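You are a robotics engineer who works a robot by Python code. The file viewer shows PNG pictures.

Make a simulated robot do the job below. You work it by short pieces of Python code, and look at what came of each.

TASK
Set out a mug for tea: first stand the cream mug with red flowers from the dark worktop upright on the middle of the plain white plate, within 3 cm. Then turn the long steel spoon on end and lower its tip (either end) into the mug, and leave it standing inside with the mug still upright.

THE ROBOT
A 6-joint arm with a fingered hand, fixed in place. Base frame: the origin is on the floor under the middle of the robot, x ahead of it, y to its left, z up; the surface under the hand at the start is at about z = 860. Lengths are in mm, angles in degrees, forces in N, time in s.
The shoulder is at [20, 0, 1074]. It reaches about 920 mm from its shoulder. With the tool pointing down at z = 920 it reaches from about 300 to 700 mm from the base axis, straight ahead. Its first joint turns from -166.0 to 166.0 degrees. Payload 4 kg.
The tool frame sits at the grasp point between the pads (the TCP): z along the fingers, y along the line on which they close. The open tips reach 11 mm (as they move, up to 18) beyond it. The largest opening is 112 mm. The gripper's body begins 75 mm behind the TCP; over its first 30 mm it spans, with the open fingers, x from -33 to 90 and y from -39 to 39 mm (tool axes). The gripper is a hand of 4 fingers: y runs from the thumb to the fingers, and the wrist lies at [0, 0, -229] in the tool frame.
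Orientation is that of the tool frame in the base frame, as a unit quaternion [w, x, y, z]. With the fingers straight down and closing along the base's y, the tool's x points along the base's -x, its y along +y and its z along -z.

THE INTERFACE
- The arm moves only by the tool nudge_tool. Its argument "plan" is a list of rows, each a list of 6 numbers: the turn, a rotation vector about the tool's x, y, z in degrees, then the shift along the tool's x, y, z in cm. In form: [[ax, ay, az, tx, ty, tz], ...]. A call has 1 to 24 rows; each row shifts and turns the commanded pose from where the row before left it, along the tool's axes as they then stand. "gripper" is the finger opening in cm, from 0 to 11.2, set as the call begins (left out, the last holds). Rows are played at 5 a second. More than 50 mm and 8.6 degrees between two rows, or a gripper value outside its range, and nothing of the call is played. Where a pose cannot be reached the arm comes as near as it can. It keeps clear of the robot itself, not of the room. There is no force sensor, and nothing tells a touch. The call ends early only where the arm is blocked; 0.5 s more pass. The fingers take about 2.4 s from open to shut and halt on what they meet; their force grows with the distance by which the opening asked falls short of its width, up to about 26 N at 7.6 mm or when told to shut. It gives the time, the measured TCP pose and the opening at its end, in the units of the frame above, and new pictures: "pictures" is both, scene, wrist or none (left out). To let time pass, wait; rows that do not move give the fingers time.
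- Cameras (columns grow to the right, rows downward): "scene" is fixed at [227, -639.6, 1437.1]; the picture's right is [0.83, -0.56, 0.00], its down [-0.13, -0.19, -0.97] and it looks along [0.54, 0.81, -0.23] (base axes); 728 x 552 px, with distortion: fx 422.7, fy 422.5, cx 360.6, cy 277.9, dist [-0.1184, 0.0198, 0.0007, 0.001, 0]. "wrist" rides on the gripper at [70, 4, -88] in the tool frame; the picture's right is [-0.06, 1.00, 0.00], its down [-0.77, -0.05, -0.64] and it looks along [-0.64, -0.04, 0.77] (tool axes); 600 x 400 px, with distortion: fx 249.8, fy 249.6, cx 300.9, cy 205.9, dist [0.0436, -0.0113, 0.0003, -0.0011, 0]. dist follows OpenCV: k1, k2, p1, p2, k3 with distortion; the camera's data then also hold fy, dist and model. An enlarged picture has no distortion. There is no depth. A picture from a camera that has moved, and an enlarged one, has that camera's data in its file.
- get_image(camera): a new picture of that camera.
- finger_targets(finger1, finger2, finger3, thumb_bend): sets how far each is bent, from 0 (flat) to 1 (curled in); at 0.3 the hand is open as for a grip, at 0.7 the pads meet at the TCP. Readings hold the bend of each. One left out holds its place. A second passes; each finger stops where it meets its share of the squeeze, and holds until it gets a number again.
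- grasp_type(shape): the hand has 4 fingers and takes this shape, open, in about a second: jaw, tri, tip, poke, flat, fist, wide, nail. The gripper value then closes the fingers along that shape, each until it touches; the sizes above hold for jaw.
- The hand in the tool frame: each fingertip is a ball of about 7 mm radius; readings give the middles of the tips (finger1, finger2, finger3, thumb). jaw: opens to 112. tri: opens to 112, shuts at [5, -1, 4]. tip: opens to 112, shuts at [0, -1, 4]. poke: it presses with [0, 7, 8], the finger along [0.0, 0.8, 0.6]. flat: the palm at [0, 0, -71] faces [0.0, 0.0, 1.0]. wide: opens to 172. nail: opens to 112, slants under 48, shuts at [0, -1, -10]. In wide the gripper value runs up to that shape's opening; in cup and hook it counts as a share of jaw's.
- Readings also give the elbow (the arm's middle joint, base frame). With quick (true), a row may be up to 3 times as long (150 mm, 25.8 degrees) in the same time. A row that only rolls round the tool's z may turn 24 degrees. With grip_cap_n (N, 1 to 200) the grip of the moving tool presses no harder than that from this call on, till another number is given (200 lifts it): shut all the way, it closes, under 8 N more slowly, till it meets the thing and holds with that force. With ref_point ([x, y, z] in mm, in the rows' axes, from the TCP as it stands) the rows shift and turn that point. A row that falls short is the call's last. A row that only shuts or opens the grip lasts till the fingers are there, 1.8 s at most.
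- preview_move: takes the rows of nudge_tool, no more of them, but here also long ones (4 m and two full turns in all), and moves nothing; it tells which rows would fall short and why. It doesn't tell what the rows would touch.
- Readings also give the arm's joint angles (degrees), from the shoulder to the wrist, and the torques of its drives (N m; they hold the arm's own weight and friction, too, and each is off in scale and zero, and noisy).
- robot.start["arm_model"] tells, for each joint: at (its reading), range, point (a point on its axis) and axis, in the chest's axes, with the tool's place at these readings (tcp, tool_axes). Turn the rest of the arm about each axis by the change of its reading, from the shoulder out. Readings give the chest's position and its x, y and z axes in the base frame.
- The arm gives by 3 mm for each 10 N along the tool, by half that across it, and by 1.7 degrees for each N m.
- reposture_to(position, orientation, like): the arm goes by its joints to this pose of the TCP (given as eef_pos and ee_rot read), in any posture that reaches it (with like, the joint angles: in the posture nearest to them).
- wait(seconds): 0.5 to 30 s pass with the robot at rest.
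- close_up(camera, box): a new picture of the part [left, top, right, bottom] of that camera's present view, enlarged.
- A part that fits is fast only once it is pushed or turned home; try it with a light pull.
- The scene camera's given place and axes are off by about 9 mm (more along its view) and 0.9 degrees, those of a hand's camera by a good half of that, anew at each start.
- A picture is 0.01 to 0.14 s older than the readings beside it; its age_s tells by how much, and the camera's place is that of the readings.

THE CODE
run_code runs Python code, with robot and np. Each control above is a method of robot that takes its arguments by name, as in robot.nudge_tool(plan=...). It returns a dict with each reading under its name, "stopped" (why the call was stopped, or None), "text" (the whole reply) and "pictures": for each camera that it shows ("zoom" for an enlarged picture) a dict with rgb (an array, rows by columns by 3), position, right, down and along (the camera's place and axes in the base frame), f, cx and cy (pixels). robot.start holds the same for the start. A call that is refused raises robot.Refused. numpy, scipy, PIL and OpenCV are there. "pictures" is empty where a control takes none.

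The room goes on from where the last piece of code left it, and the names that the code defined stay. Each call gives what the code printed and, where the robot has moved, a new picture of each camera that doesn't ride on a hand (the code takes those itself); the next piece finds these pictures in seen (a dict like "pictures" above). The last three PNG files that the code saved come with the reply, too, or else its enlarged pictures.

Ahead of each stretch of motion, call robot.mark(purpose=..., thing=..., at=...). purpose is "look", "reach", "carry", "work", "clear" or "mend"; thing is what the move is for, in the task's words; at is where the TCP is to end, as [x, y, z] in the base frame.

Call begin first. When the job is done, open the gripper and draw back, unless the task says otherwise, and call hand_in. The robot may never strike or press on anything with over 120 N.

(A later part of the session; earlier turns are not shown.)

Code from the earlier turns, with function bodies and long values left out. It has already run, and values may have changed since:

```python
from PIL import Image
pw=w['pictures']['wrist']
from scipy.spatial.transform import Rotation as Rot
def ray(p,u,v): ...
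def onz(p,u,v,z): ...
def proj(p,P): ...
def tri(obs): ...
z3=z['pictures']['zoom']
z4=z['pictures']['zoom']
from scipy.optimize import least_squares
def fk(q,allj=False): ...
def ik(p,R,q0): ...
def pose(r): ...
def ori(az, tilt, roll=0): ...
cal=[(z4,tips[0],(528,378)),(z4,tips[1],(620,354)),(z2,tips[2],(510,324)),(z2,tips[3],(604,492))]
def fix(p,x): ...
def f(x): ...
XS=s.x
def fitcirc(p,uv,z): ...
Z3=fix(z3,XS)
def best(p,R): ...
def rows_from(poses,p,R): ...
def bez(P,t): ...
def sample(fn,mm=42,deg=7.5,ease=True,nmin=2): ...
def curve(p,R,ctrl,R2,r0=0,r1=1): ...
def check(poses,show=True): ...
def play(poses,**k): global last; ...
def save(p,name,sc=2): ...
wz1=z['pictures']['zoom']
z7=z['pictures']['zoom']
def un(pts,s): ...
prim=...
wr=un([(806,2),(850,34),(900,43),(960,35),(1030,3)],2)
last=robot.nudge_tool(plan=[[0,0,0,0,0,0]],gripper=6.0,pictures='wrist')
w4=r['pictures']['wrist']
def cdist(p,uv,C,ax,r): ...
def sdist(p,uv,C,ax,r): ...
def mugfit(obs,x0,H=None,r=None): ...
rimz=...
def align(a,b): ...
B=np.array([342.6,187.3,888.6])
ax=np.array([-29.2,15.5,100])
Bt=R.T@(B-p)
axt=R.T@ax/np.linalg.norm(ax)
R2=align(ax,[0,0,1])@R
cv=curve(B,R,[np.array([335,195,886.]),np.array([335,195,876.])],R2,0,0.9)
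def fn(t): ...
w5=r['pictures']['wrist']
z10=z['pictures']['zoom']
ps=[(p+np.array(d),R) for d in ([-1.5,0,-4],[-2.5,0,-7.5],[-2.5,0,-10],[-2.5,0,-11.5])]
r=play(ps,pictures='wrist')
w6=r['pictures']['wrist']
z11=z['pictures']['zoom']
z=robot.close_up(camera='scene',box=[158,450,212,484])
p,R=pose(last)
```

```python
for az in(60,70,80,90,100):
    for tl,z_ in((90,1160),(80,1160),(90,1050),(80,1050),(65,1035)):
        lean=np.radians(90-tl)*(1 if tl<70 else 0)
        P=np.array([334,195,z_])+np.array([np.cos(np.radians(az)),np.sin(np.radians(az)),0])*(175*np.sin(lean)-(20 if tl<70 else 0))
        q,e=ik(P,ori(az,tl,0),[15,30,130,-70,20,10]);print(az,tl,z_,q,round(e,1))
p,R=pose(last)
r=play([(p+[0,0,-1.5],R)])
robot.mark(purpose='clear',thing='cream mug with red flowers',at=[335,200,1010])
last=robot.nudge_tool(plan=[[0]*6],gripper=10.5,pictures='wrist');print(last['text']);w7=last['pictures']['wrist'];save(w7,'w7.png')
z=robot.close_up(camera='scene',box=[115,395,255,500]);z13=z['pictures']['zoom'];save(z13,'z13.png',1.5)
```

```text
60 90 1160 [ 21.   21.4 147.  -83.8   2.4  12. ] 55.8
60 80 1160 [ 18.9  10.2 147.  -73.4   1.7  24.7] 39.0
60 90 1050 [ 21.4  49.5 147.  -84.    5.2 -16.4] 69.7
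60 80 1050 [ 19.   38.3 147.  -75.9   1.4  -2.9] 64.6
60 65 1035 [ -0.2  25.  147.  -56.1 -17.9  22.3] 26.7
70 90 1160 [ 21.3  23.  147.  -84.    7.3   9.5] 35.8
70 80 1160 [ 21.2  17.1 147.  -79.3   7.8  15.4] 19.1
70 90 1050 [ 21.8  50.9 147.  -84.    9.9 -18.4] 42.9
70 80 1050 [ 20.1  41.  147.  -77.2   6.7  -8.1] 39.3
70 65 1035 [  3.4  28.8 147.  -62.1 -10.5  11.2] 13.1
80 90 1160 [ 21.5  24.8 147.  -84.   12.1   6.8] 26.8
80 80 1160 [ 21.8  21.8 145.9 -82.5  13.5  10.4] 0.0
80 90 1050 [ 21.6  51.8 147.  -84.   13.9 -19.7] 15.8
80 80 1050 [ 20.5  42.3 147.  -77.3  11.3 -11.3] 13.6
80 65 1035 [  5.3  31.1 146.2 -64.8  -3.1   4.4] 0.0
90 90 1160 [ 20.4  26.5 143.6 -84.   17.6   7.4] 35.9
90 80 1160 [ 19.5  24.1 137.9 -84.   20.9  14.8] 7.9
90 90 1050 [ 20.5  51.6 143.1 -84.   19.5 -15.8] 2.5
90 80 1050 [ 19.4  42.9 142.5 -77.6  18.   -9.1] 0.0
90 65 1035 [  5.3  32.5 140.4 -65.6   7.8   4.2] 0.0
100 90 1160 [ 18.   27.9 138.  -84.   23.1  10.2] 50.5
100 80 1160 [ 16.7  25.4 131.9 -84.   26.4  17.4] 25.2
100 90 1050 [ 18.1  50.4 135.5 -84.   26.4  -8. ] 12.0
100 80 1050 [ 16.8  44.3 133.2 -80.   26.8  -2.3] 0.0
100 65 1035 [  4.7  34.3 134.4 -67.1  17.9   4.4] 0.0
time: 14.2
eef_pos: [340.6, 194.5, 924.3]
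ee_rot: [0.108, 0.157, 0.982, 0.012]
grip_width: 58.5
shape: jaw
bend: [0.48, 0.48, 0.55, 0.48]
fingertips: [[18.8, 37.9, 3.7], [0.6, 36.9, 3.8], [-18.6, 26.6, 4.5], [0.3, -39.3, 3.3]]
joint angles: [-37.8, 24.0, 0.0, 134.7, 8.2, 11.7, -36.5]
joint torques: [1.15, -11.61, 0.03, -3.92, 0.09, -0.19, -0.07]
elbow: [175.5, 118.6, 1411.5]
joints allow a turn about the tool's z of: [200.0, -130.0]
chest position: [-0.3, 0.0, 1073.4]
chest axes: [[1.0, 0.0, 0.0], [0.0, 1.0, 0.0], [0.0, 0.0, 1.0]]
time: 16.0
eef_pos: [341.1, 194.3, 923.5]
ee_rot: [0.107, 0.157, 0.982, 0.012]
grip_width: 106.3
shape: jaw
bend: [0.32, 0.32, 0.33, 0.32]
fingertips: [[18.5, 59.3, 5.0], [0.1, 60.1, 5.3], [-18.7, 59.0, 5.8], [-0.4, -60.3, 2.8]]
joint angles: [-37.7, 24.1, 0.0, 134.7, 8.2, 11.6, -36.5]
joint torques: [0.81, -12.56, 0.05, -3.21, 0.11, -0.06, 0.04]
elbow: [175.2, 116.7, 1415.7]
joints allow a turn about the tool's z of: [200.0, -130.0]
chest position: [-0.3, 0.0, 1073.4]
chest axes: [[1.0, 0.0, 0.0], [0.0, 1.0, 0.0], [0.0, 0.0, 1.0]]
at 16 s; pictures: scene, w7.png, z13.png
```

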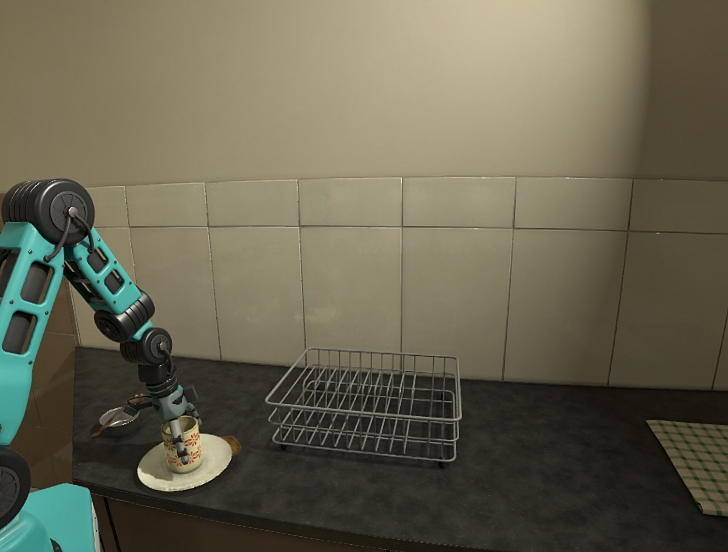

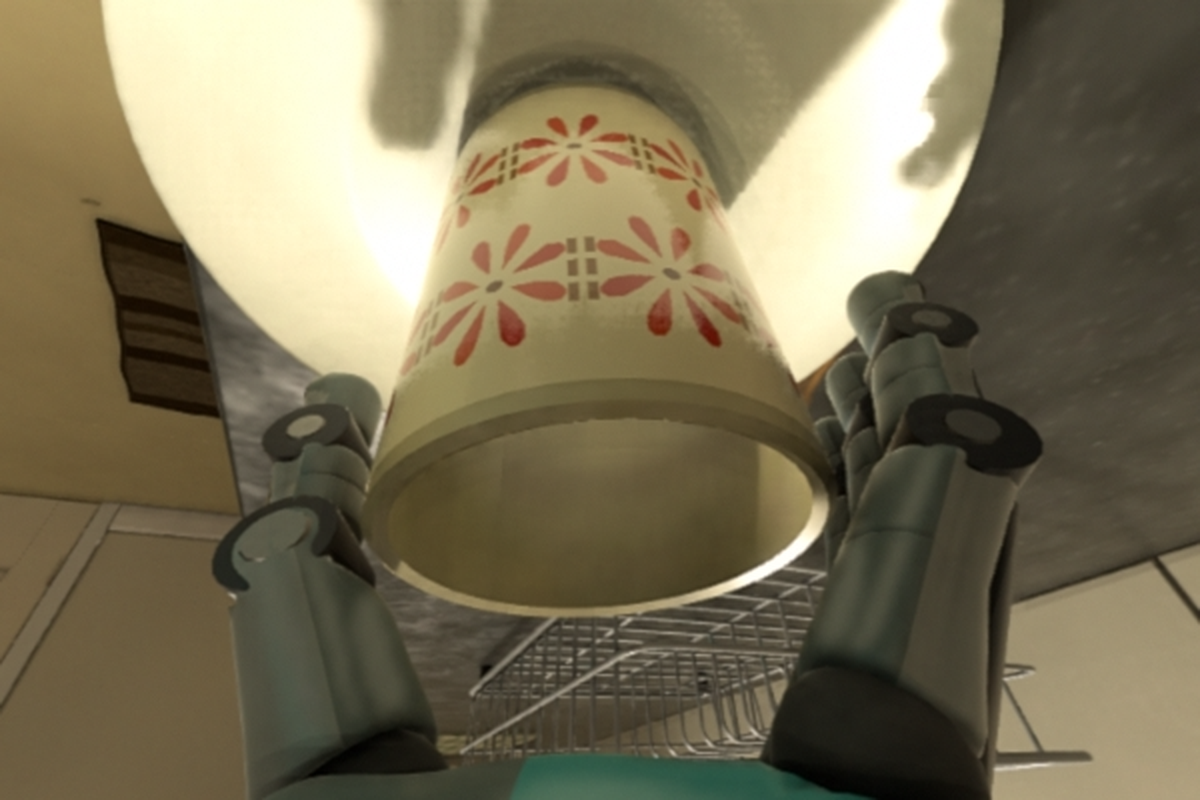

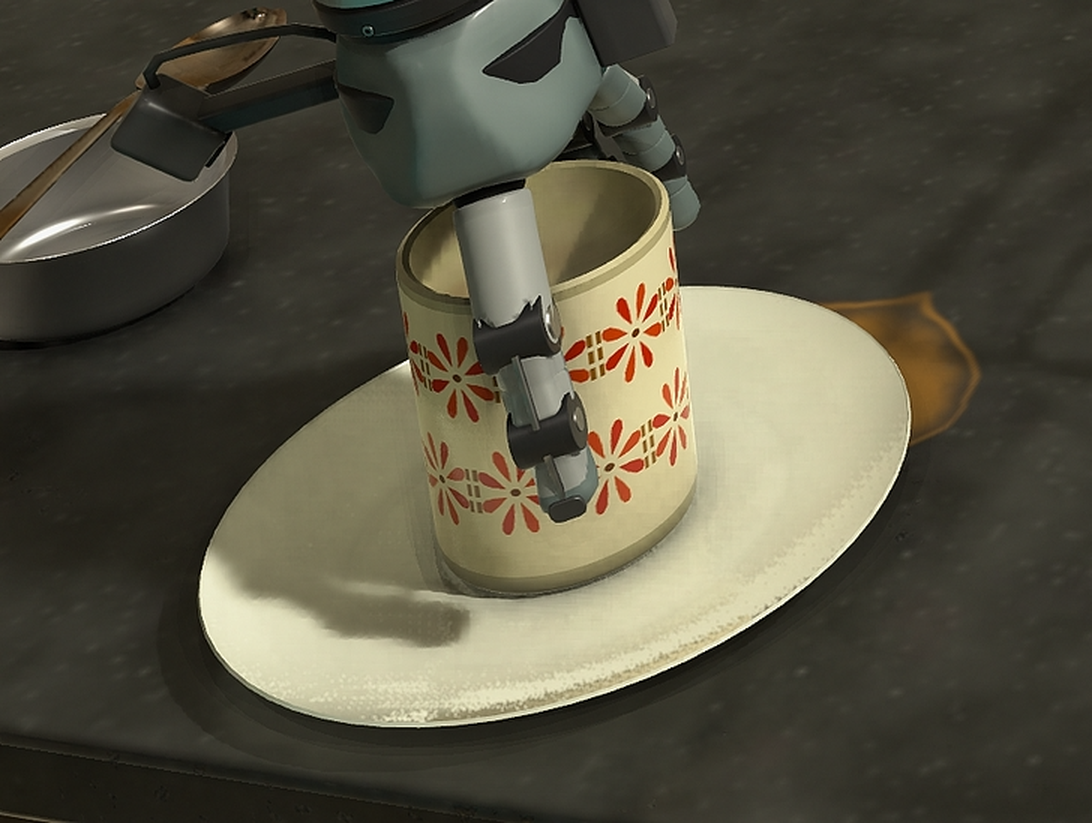

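```python
p,R=pose(last)
Rs=ori(49,0,180)
hv=np.array([186,374,970.])
ps=sample(curve(p,R,[p+[-8,2,110],[325,205,1050],[215,340,1030],hv],Rs,0.22,1),mm=36)
check(ps)
print(robot.preview_move(plan=rows_from(ps,p,R))['text'])
robot.mark(purpose='reach',thing='long steel spoon',at=[180,368,905])
r=play(ps,pictures='wrist');w8=r['pictures']['wrist'];save(w8,'w8.png')
z=robot.close_up(camera='scene',box=[75,365,185,447]);z14=z['pictures']['zoom'];save(z14,'z14.png',1.5)
z=robot.close_up(camera='wrist',box=[150,40,450,340]);wz8=z['pictures']['zoom'];save(wz8,'wz8.png',2)
```

```text
[339.8 194.7 940.7] [-37.9  21.3 134.1   8.3  15.  -36.7] 0.0
[335.6 197.4 974.9] [-38.9  16.3 132.4   8.8  21.8 -36.9] 0.0
[ 327.8  205.  1001.8] [-40.4  12.8 130.5   8.9  27.5 -38.8] 0.0
[ 318.9  214.8 1015.5] [-41.6  11.2 129.    8.   31.2 -44.7] 0.0
[ 307.   228.5 1024. ] [-43.6  10.4 127.7   7.   34.1 -49.4] 0.0
[ 292.3  245.9 1027.9] [-46.5  10.4 126.5   6.2  36.3 -53.3] 0.0
[ 275.1  266.5 1027.6] [-49.9  11.1 125.3   5.3  37.9 -56.4] 0.0
[ 256.1  289.5 1023.4] [-53.8  12.6 124.    4.4  38.9 -59.1] 0.0
[ 236.3  313.4 1015.6] [-57.6  14.8 122.4   3.4  39.4 -61.7] 0.0
[ 217.1  336.7 1004.4] [-61.1  17.5 120.7   2.3  39.5 -64.5] 0.0
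[200.  357.4 989.8] [-64.   20.6 119.    1.2  39.2 -68. ] 0.0
[189.7 369.6 976.7] [-65.6  23.  117.9   0.4  38.6 -71.2] 0.0
[186. 374. 970.] [-66.1  24.2 117.5   0.   38.2 -72.9] 0.0
every row is in reach
fingertips at the last pose, as now bent (base frame): [[129.0, 398.0, 964.0], [141.0, 413.0, 964.0], [154.0, 427.0, 964.0], [231.0, 334.0, 966.0]]
time: 19.1
eef_pos: [184.3, 373.6, 968.0]
ee_rot: [0.003, -0.414, 0.91, -0.002]
grip_width: 106.4
shape: jaw
bend: [0.32, 0.32, 0.33, 0.32]
fingertips: [[18.5, 59.3, 5.0], [0.1, 60.1, 5.3], [-18.7, 59.0, 5.8], [-0.1, -61.0, 2.8]]
joint angles: [-66.3, 24.3, 0.0, 117.8, 0.4, 37.8, -72.9]
joint torques: [0.55, -13.91, 0.56, -5.03, 0.1, 0.08, -0.04]
elbow: [95.9, 177.8, 1414.1]
joints allow a turn about the tool's z of: [240.0, -100.0]
chest position: [-0.3, 0.0, 1073.4]
chest axes: [[1.0, 0.0, 0.0], [0.0, 1.0, 0.0], [0.0, 0.0, 1.0]]
at 19 s; pictures: scene, w8.png, z14.png, wz8.png
```

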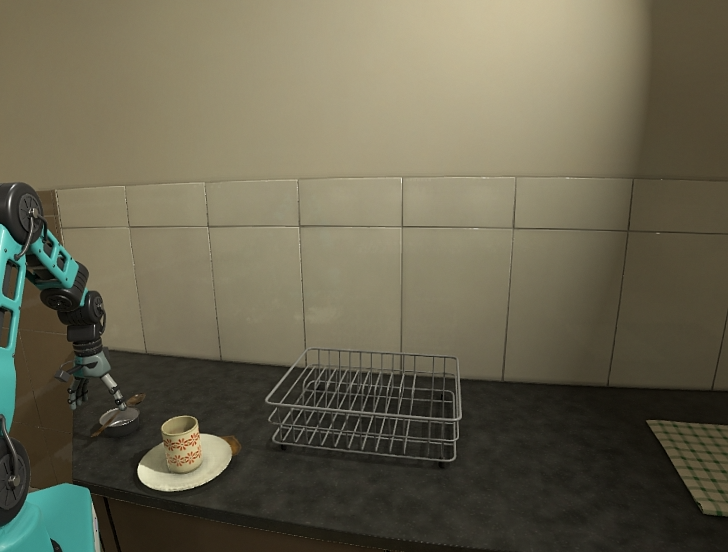

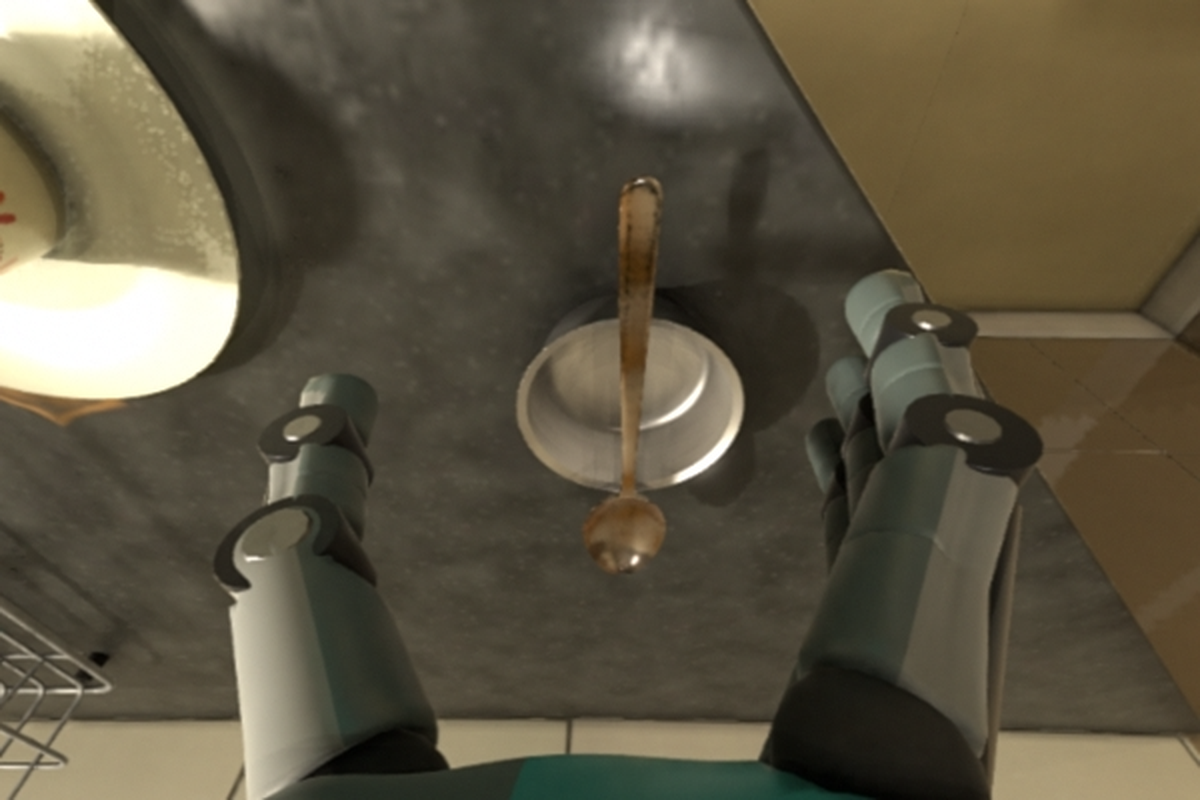

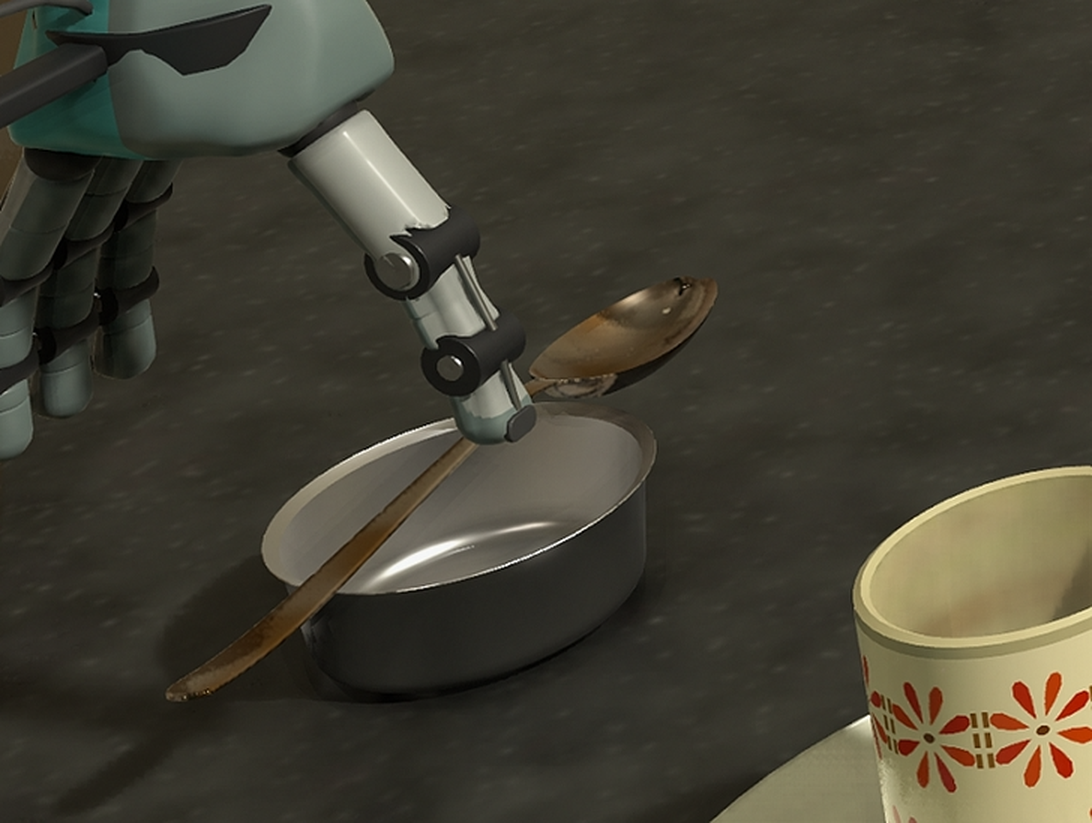

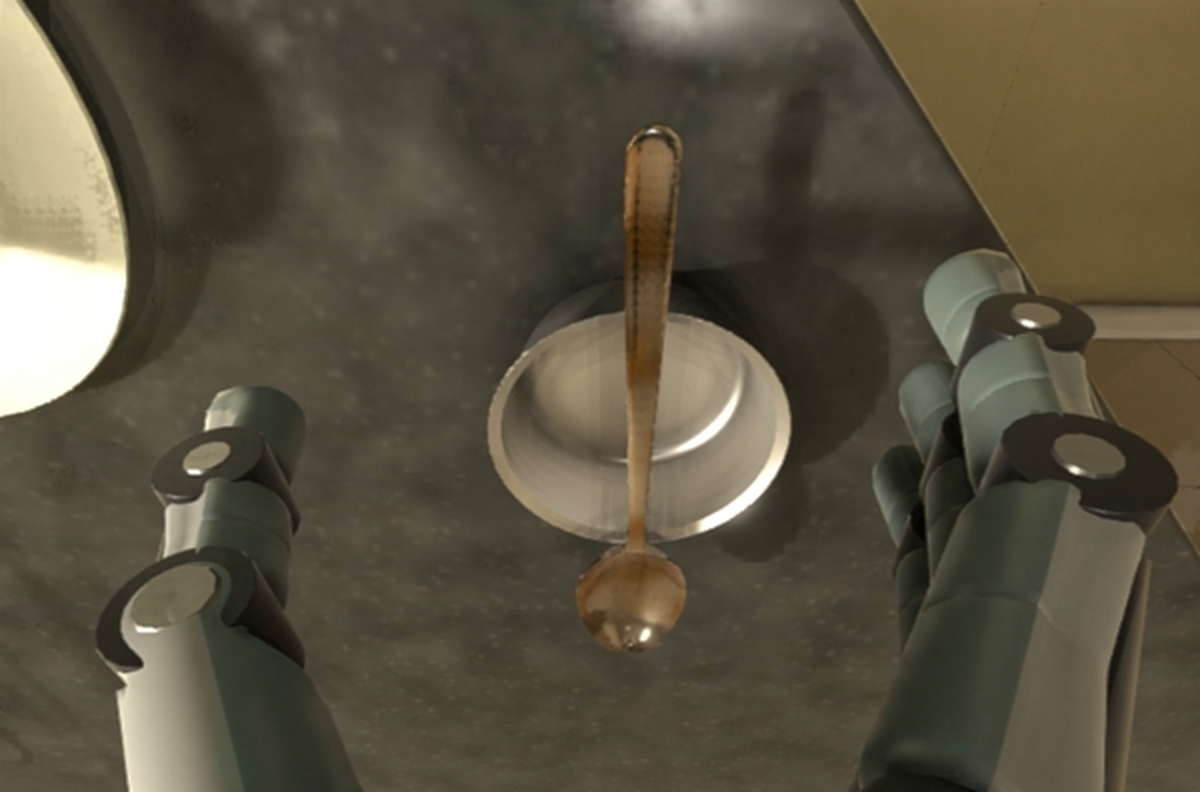

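```python
from PIL import ImageDraw
def tipsW(r):
    p,R=pose(r);return np.array(r['fingertips'])@R.T+p
def overlay(pic,balls,name,sc=2,pts=()):
    im=Image.fromarray(pic['rgb']);im=im.resize((int(im.width*sc),int(im.height*sc)),Image.LANCZOS);d=ImageDraw.Draw(im)
    for C in balls:
        v=C-pic['position'];v/=np.linalg.norm(v);e1=np.cross(v,[0.3,0.2,1]);e1/=np.linalg.norm(e1);e2=np.cross(v,e1)
        t=np.linspace(0,2*np.pi,40);U=(proj(pic,C+7*(np.outer(np.cos(t),e1)+np.outer(np.sin(t),e2)))+.5)*sc-.5
        d.line([tuple(u) for u in U],fill=(255,0,0),width=1)
    for P in pts:
        u=(proj(pic,P)[0]+.5)*sc-.5;d.ellipse([u[0]-2,u[1]-2,u[0]+2,u[1]+2],fill=(0,255,0))
    im.save(name)
Z14=fix(z14,XS)
overlay(wz8,tipsW(last),'o1.png',2);overlay(Z14,tipsW(last),'o2.png',1.5)
print('end',tri([(wz8,*un([(656,125)],2)[0]),(Z14,*un([(170,699)],1.5)[0])]))
print('tip',tri([(wz8,*un([(630,653)],2)[0]),(Z14,*un([(713,281)],1.5)[0])]))
print('neck',tri([(wz8,*un([(636,548)],2)[0]),(Z14,*un([(535,385)],1.5)[0])]))
br=un([(488,430),(500,382),(540,341),(600,316),(690,317),(750,347),(785,395),(790,435),(765,490),(700,531),(580,533),(520,495)],2)
for h in(892,895,898,901):print(h,fitcirc(wz8,br,h)[0],fitcirc(Z3,[(170,333),(205,277),(290,236),(420,214),(489,245),(450,303),(350,350),(250,369),(190,359)],h)[0])
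```

```text
end (array([157.7, 362.1, 893.6]), [1.1108022569032612, 1.110802256903286])
tip (array([294.7, 498.1, 906.6]), [2.2527278578560845, 2.2527278578559686])
neck (array([245.6, 448.8, 911.7]), [2.2675311234018865, 2.267531123401942])
892 [227.4 431.1  48.3] [223.3 430.8  47.2]
895 [225.7 429.1  47.4] [223.4 424.9  46.9]
898 [224.1 427.2  46.6] [223.4 419.1  46.7]
901 [222.4 425.2  45.7] [223.4 413.2  46.4]
at 19 s; pictures: o1.png, o2.png
```

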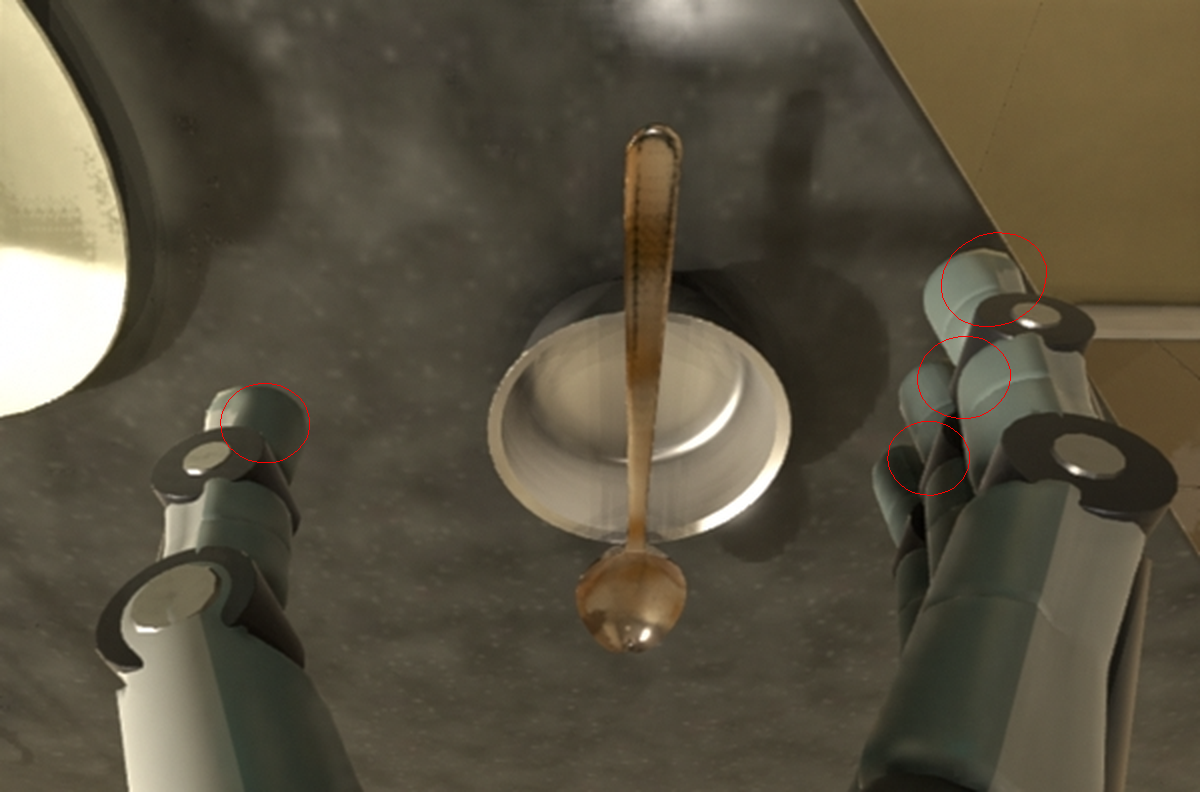

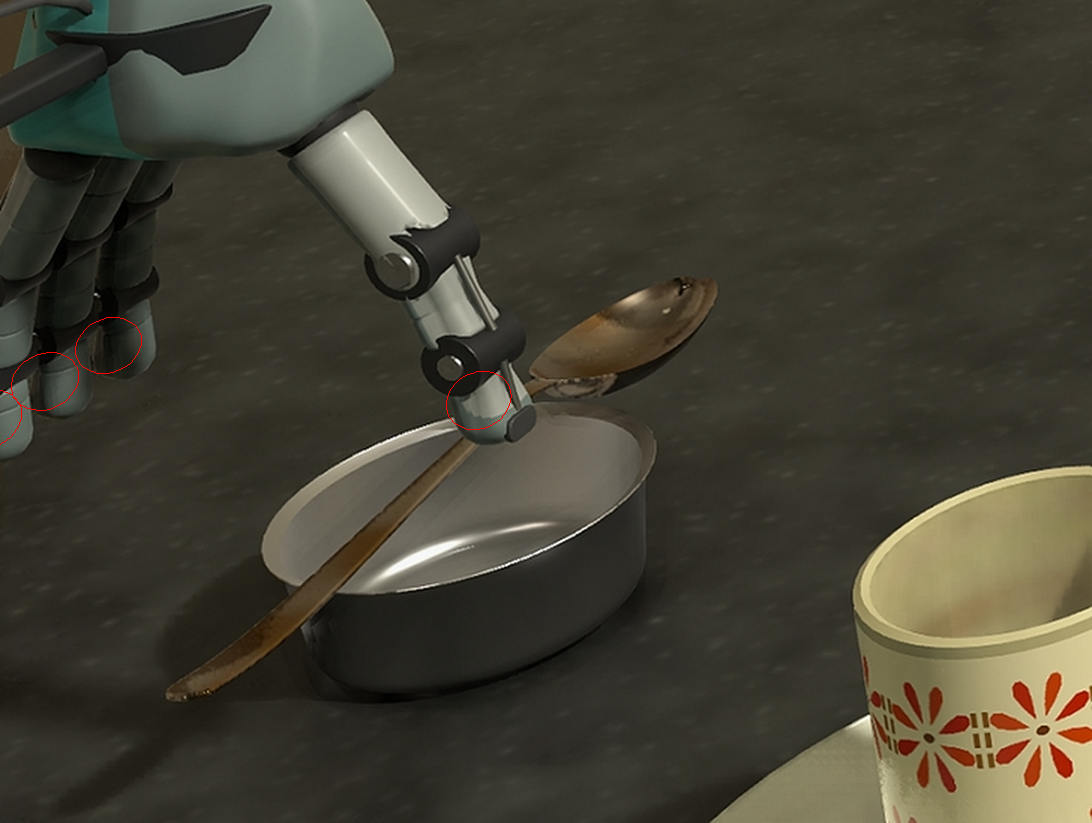

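```python
z=robot.close_up(camera='scene',box=[58,385,138,445]);z15=z['pictures']['zoom'];save(z15,'z15.png',1.5)
z=robot.close_up(camera='wrist',box=[240,75,400,181]);wz9=z['pictures']['zoom'];save(wz9,'wz9.png',2)
z=robot.close_up(camera='scene',box=[150,405,220,480]);z16=z['pictures']['zoom'];save(z16,'z16.png',1.5)
r8=last
```

```text
at 19 s; pictures: z15.png, wz9.png, z16.png
```

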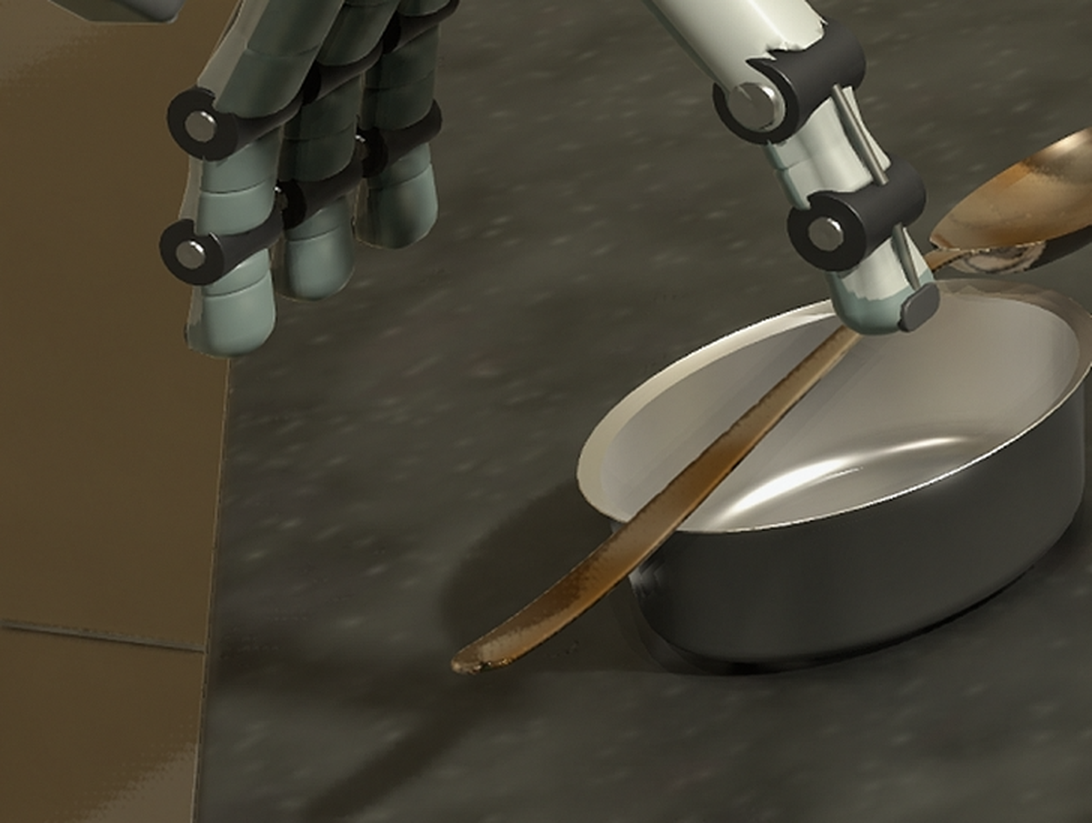

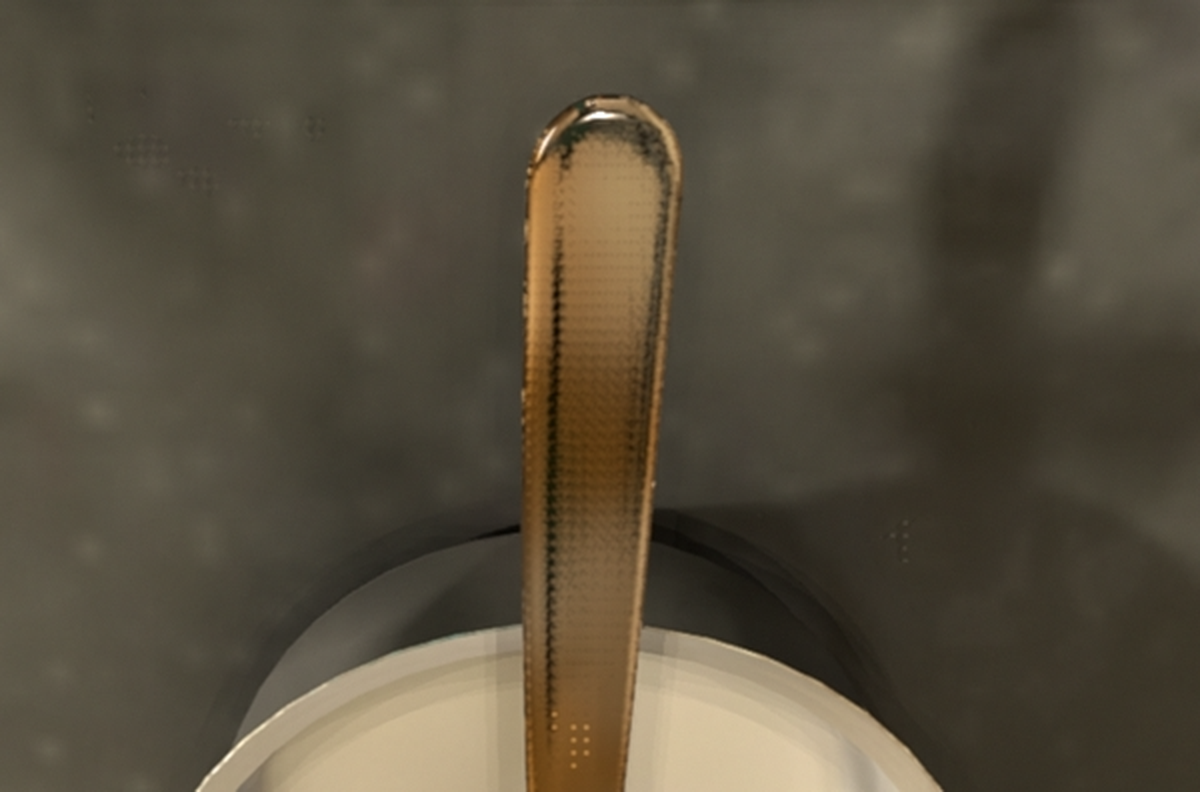

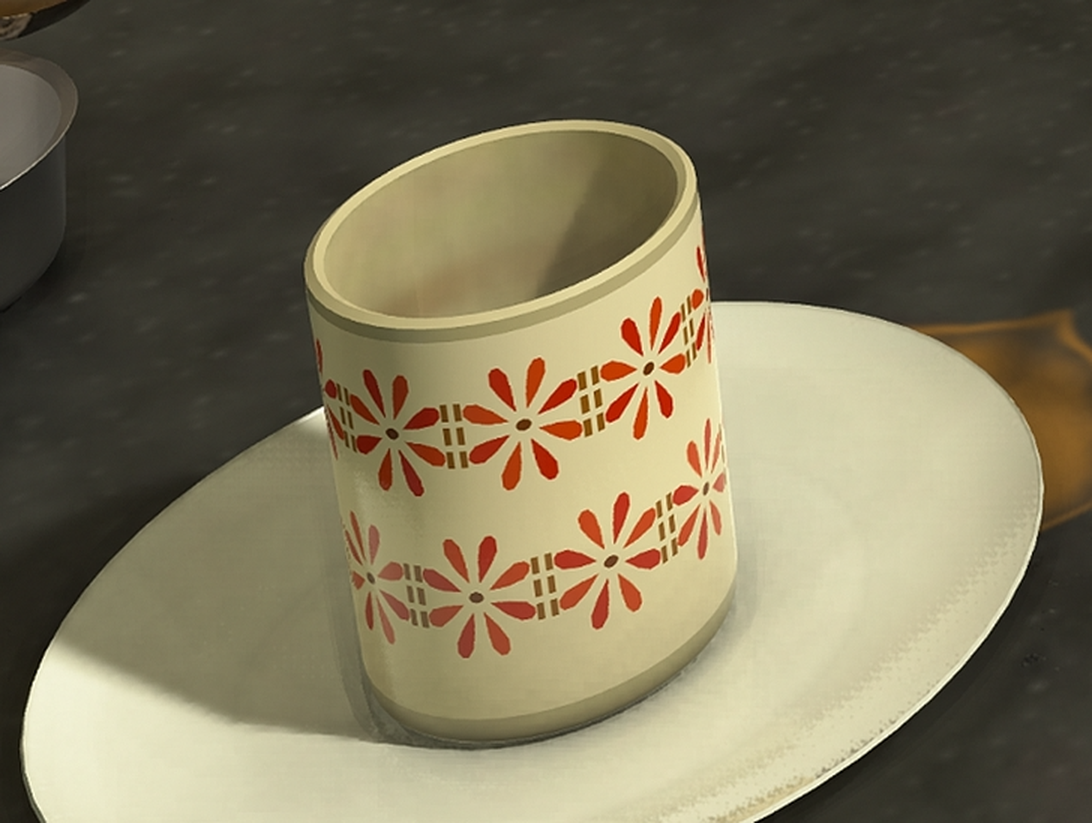

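```python
CT=np.array([70,4,-88.])
pS,RS=pose(r8)
Mc=RS.T@np.stack([w8['right'],w8['down'],w8['along']],1)  # camera axes in tool
def fixw(p,x):
    A=np.stack([p['right'],p['down'],p['along']],1);Rt=A@np.linalg.inv(Mc)
    Rr=Rt@Rot.from_rotvec(np.radians(x[:3])).as_matrix()@np.linalg.inv(Rt);q=dict(p)
    for k in('right','down','along'):q[k]=Rr@p[k]
    q['position']=p['position']+Rt@x[3:6];return q
tn=np.array([[19,60,4.4],[0,60,4.4],[-19,60,4.4],[0,-61,3]])@RS.T+pS
def perr(p,P,uv):
    return list((proj(p,P)[0]-uv)/p['f']*((P-p['position'])@p['along']))
bs=[(170,333),(205,277),(290,236),(420,214),(489,245),(450,303),(350,350),(250,369),(190,359)]
m16=un([(304,268),(330,205),(400,160),(480,132),(570,120),(650,128),(696,172),(660,243),(570,297),(440,329),(350,318)],1.5)
m7=un([(369,535),(390,484),(450,437),(530,408),(620,399),(720,409),(800,448),(829,498),(800,552),(720,592),(590,616),(470,604),(400,573)],2)
pl7=un([(103,0),(115,95),(155,200),(215,275),(290,350),(840,355),(935,240),(980,140),(1003,10)],2)
pl8=un([(88,0),(160,85),(215,180),(240,280),(225,345),(170,388),(90,401),(10,390)],2)
pl4=un([(126,0),(160,72),(200,135),(260,197),(330,254),(410,297),(820,270),(900,213),(960,143),(1005,75),(1038,0)],2)
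UP=np.array([0,0,1.])
def f(x):
    xs,xw=x[:6],x[6:12];S=lambda p:fix(p,xs);W=lambda p:fixw(p,xw);r=[]
    for p,P,uv in cal:r+=[e/1.5 for e in perr(S(p),P,uv)]
    for P,uv in zip(tn,un([(233,319),(314,263),(398,210),(876,293)],1.5)):r+=perr(S(z15),P,uv)
    for P,uv in zip(tn,un([(977,297),(945,404),(913,483),(261,426)],2)):r+=perr(W(wz8),P,uv)
    b=x[12:16];r+=cdist(S(z3),np.array(bs),b[:3],UP,b[3])+cdist(W(wz8),np.array(br),b[:3],UP,b[3])
    m=x[16:20];r+=cdist(S(z16),np.array(m16),m[:3],UP,m[3])+cdist(W(w7),np.array(m7),m[:3],UP,m[3])
    pl=x[20:24]
    for pic,uv in((S(z7),prim),(W(pw),wr),(W(w7),pl7),(W(w8),pl8),(W(w4),pl4)):r+=[e/1.5 for e in cdist(pic,np.array(uv),pl[:3],UP,pl[3])]
    r+=perr(W(wz9),x[24:27],un([(606,95)],2)[0])+perr(S(z15),x[24:27],un([(457,669)],1.5)[0])
    mo=x[27:30];r+=[e/1.5 for e in cdist(W(wz1),np.array(rimz),mo,UP,m[3])+cdist(S(z4),np.array([(206,177),(230,144),(290,120),(350,113),(410,120),(440,143),(410,174),(350,194),(290,202),(230,197)]),mo,UP,m[3])]
    return np.r_[r,xs[:3]/.55,xs[3:]/6,xw[:3]/.35,xw[3:]/3]
x0=np.r_[XS,np.zeros(6),226,429,894,47,334,195,960,36,334,195,876,98,158,362,894,541,595,959]
s=least_squares(f,x0,x_scale='jac',diff_step=None,max_nfev=25);X=s.x
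print(np.round(X[:12],2).tolist());print(X[12:16],X[16:20],X[20:24],X[24:27],X[27:]);print(s.fun)
XS2,XW=X[:6],X[6:12]
S=lambda p:fix(p,XS2);W=lambda p:fixw(p,XW)
E=X[24:27];N,_=tri([(W(wz8),*un([(636,548)],2)[0]),(S(z14),*un([(535,385)],1.5)[0])]);Tp,e=tri([(W(wz8),*un([(630,653)],2)[0]),(S(z14),*un([(713,281)],1.5)[0])]);print(E,N,Tp,_,e)
cl=[onz(W(wz9),*uv,895) for uv in un([(604,170),(597,330),(588,500),(582,630)],2)]
print('centre',cl)
hd=(N-E)[:2];hd/=np.linalg.norm(hd);print('az',np.degrees(np.arctan2(hd[1],hd[0])));hd=np.r_[hd,0];hn=np.array([-hd[1],hd[0],0])
print([round(float((c-E)@hn),1) for c in cl])
for uv in un([(457,668),(490,649),(530,624),(580,587),(620,556),(655,523),(700,480),(760,422),(840,345)],1.5):
    p_=S(z15);d=ray(p_,*uv);t=((E-p_['position'])@hn)/(d@hn);P=p_['position']+t*d;print(round(float((P-E)@hd),1),P)
for a,b in[((527,170),(682,170)),((524,330),(668,330)),((522,500),(653,500)),((523,630),(641,630))]:
    A,B_=[onz(W(wz9),*uv,895) for uv in un([a,b],2)];print('s',round(float((A-E)@hd),1),'w',round(float((B_-A)@hn),1))
```

```text
[0.58, 0.49, 0.42, 5.28, -2.87, 5.78, 0.26, 0.02, -0.62, 3.49, 1.91, -0.81]
[220.5 426.9 897.5  47. ] [330.8 197.8 960.7  36.7] [331.7 196.7 876.7  98.2] [154.1 358.9 899.5] [536.3 593.7 957.9]
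[ 0.3  0.1 -0.   0.2 -0.2  0.6  0.5  0.4 -0.6 -0.5 -0.4  0.  -1.5  0.4
  0.9 -0.6 -0.1  0.9 -0.4 -0.8  0.6 -0.9  0.3  0.9  0.3 -0.9 -0.1  0.3
 -0.2 -0.1  0.2 -0.4 -0.2 -0.2 -0.5 -0.1  0.1  0.2  0.4  0.2 -0.2 -0.5
 -0.   0.2  1.  -0.  -1.2 -0.7 -0.3  0.2 -0.2 -0.2 -0.2 -0.3 -0.6 -0.3
  0.4  1.2  0.  -0.8 -0.7 -0.4  0.9  1.  -0.2 -0.3 -0.7 -0.3  0.2  0.6
 -0.3 -0.6 -0.6 -0.3  0.4  0.2  0.4  0.2 -0.2 -0.2 -0.5 -0.7 -0.5  0.2
  0.3 -0.2 -0.3  0.4  0.4  0.6  0.2 -0.6 -0.9  0.7  0.7 -0.4  0.1  0.2
  0.4  0.3 -0.4 -0.2  0.4  0.6  0.5 -0.1 -0.2  0.7  0.3 -0.3  0.2 -0.
  0.1 -0.3 -0.9 -0.5 -0.7 -0.5  0.3 -0.3  0.3 -0.1  0.2  0.  -0.2 -0.4
  0.   0.7  0.8 -0.3 -0.5 -0.3  0.2  0.8 -0.1 -0.1 -0.6 -0.5  0.   0.
 -0.  -0.1 -0.3 -0.6  1.   0.9  0.8  0.9 -0.5  1.   0.7  0.1 -1.8  1.2
  0.6 -0.3]
[154.1 358.9 899.5] [241.7 448.5 913.8] [291.2 499.6 907.4] [0.7270258284458879, 0.7270258284458602] [0.8852950642160942, 0.8852950642161856]
centre [array([159.1, 364.3, 895. ]), array([168.4, 374. , 895. ]), array([179.6, 385.4, 895. ]), array([189.1, 395.3, 895. ])]
az 45.66107525805603
[0.2, 0.3, 0.3, 0.4]
-0.4 [153.9 358.6 899.7]
6.9 [159.  363.9 898.8]
16.0 [165.3 370.4 898. ]
27.8 [173.6 378.8 898.2]
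37.5 [180.4 385.8 898.6]
46.4 [186.6 392.1 900.1]
58.1 [194.7 400.5 902.2]
74.1 [205.9 412.  905.3]
96.3 [221.4 427.8 909.4]
s 7.4 w 12.8
s 20.8 w 12.6
s 36.8 w 12.2
s 50.5 w 11.5
at 19 s; pictures: none, as the robot has not moved
```

```python
p,R=pose(last)
Rs=ori(45.7,0,180)
GS=E+23*hd;GS[2]=902.3
tgt=GS+[0,0,14]
ps=sample(curve(p,R,[tgt+[0,0,25],tgt],Rs,0,.8),mm=11)
print(len(ps))
robot.mark(purpose='reach',thing='long steel spoon',at=[float(v) for v in GS])
r=play(ps,gripper=3.0,pictures='wrist');w9=r['pictures']['wrist'];save(w9,'w9.png');r9=r
z=robot.close_up(camera='scene',box=[70,395,140,448]);z17=z['pictures']['zoom'];save(z17,'z17.png',1.5)
z=robot.close_up(camera='wrist',box=[190,90,420,243]);wz10=z['pictures']['zoom'];save(wz10,'wz10.png',2)
```

```text
7
time: 21.0
eef_pos: [171.5, 374.9, 917.2]
ee_rot: [-0.004, -0.388, 0.922, -0.001]
grip_width: 34.9
shape: jaw
bend: [0.6, 0.6, 0.6, 0.56]
fingertips: [[19.6, 21.2, 3.9], [0.3, 20.6, 4.3], [-19.8, 20.7, 3.8], [0.7, -27.3, 3.3]]
joint angles: [-67.9, 30.2, 0.0, 120.8, -0.1, 29.3, -67.8]
joint torques: [0.79, -15.46, -0.14, -3.37, -0.06, -0.02, -0.02]
elbow: [107.9, 211.8, 1392.4]
joints allow a turn about the tool's z of: [240.0, -100.0]
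chest position: [-0.3, 0.0, 1073.4]
chest axes: [[1.0, 0.0, 0.0], [0.0, 1.0, 0.0], [0.0, 0.0, 1.0]]
at 21 s; pictures: scene, w9.png, z17.png, wz10.png
```

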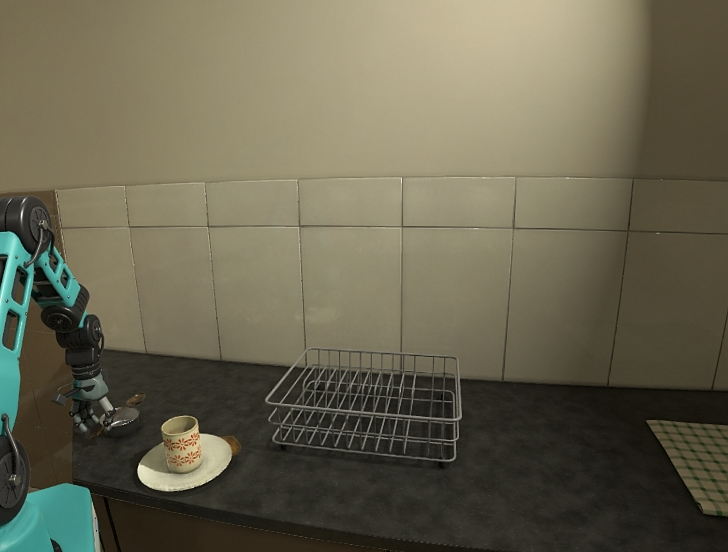

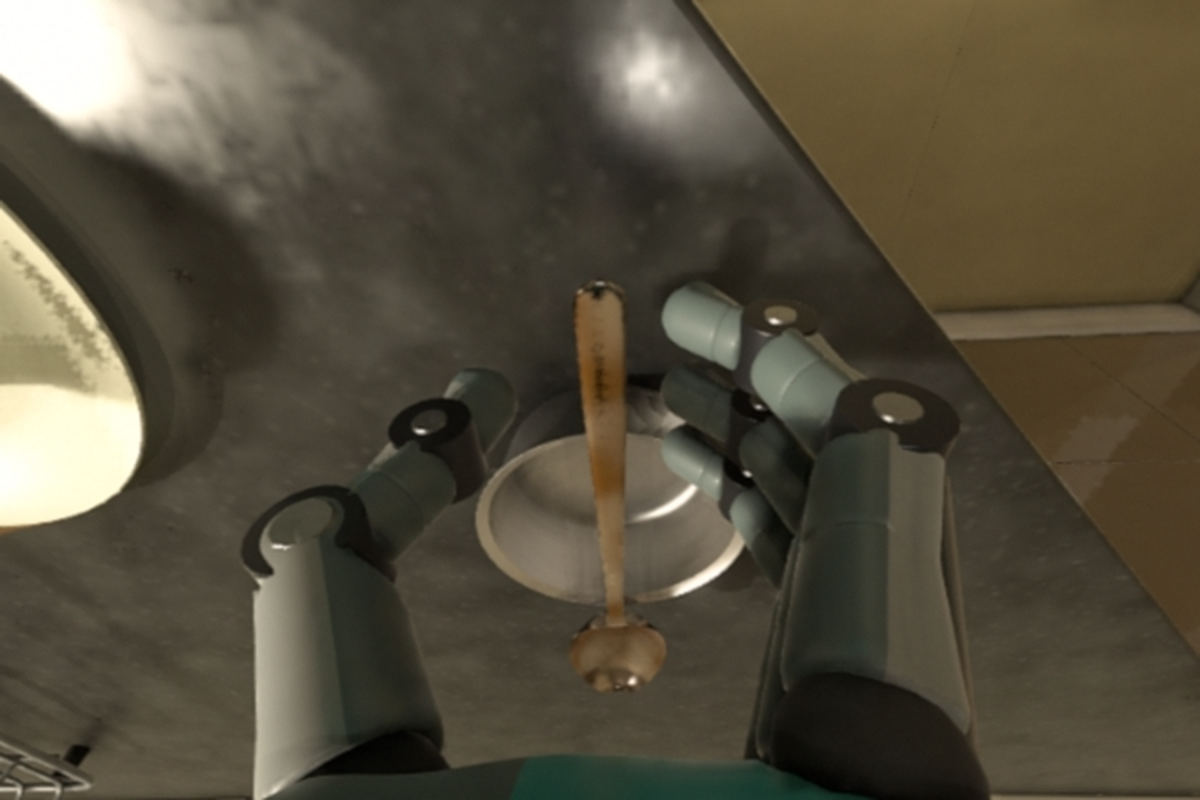

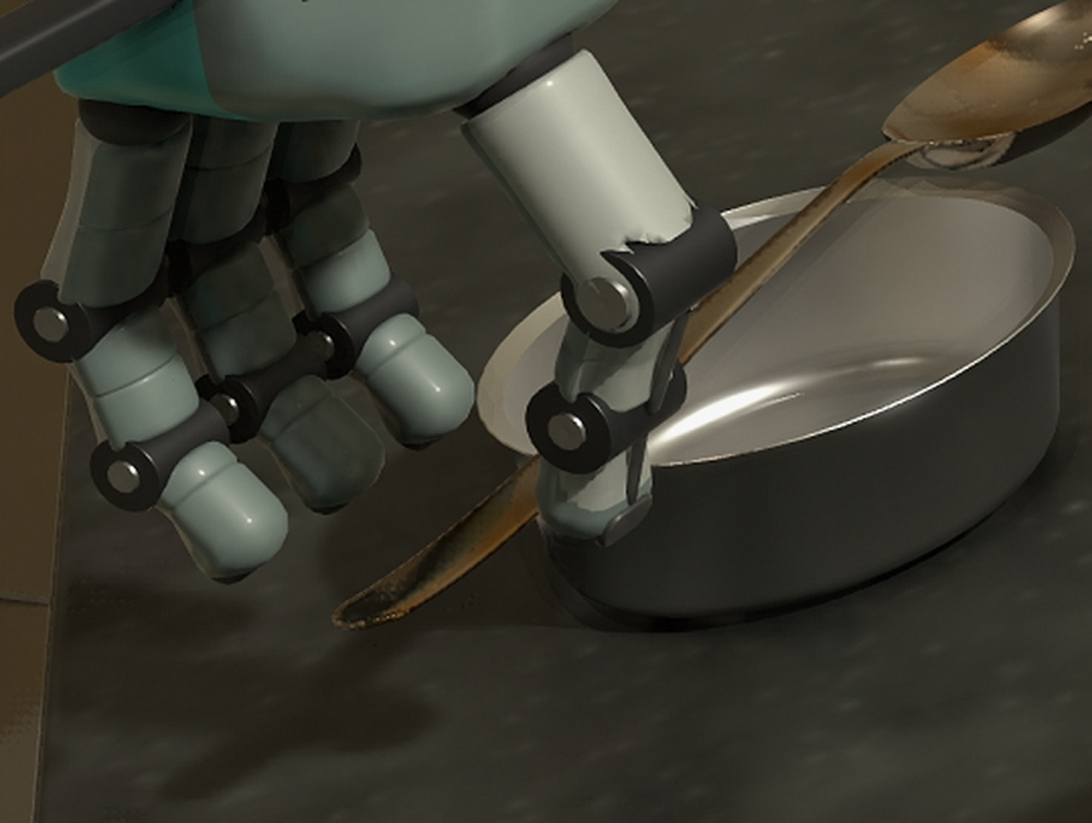

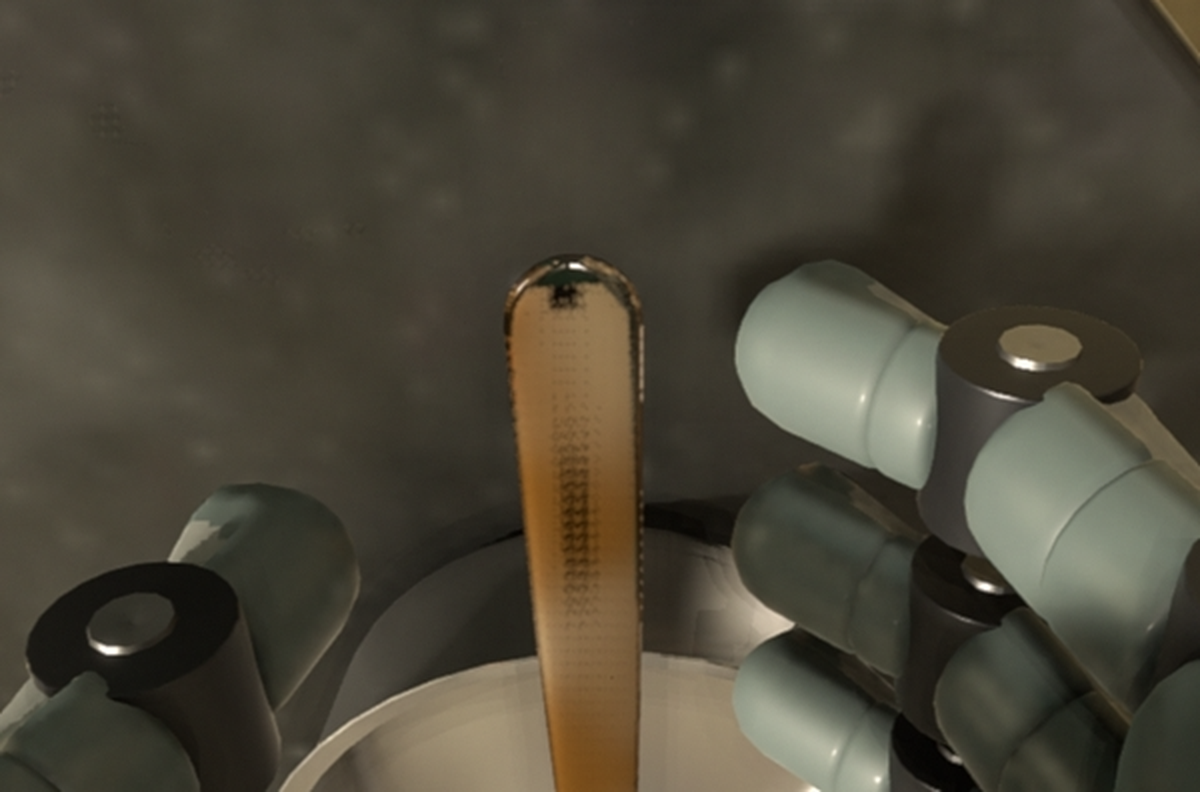

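```python
p,R=pose(last)
tw=tipsW(last)
overlay(W(wz10),tw,'o1.png',2,[E,E+hd*23-[0,0,1.3]]);overlay(S(z17),tw,'o2.png',1.5,[E,E+hd*23-[0,0,1.3]])
E2,e=tri([(W(wz10),*un([(574,255)],2)[0]),(S(z17),*un([(339,624)],1.5)[0])]);print(E2,e,R.T@(E2-p))
E3,e=tri([(W(wz10),*un([(574,255)],2)[0]),(W(wz9),*un([(606,95)],2)[0])]);print(E3,e,R.T@(E3-p))
for uv in un([(574,330),(580,500),(591,655)],2):print(R.T@(onz(W(wz10),*uv,898.5)-p))
print('neck',R.T@(onz(W(w9),*un([(616,615)],2)[0],913)-p),'tip',R.T@(onz(W(w9),*un([(618,692)],2)[0],907)-p))
for a,b in zip(un([(808,345),(797,535),(790,700),(290,560)],2),un([(236,528),(334,463),(426,397),(590,492)],1.5)):
    P,e=tri([(W(wz10),*a),(S(z17),*b)]);print(R.T@(P-p),e)
```

```text
[153.6 359.  899. ] [0.26416623684952356, 0.2641662368495615] [23.8  1.6 18.4]
[155.4 360.6 893.1] [0.08866926833816903, 0.0886692683383043] [21.3  1.5 24.3]
[16.6  1.3 18.8]
[-2.3  0.9 18.7]
[-23.1   1.1  18.5]
neck [-96.5   0.9   3.4] tip [-175.7   -0.8    8.8]
[22.3 20.1  3.6] [0.1801198233748815, 0.18011982337497384]
[ 3.1 20.3  4.1] [0.3093863915133224, 0.3093863915133754]
[-16.5  20.8   3.7] [0.018556743213766033, 0.01855674321370654]
[ -0.1 -25.9   6.8] [0.6545947615594602, 0.654594761559502]
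at 21 s; pictures: o1.png, o2.png
```

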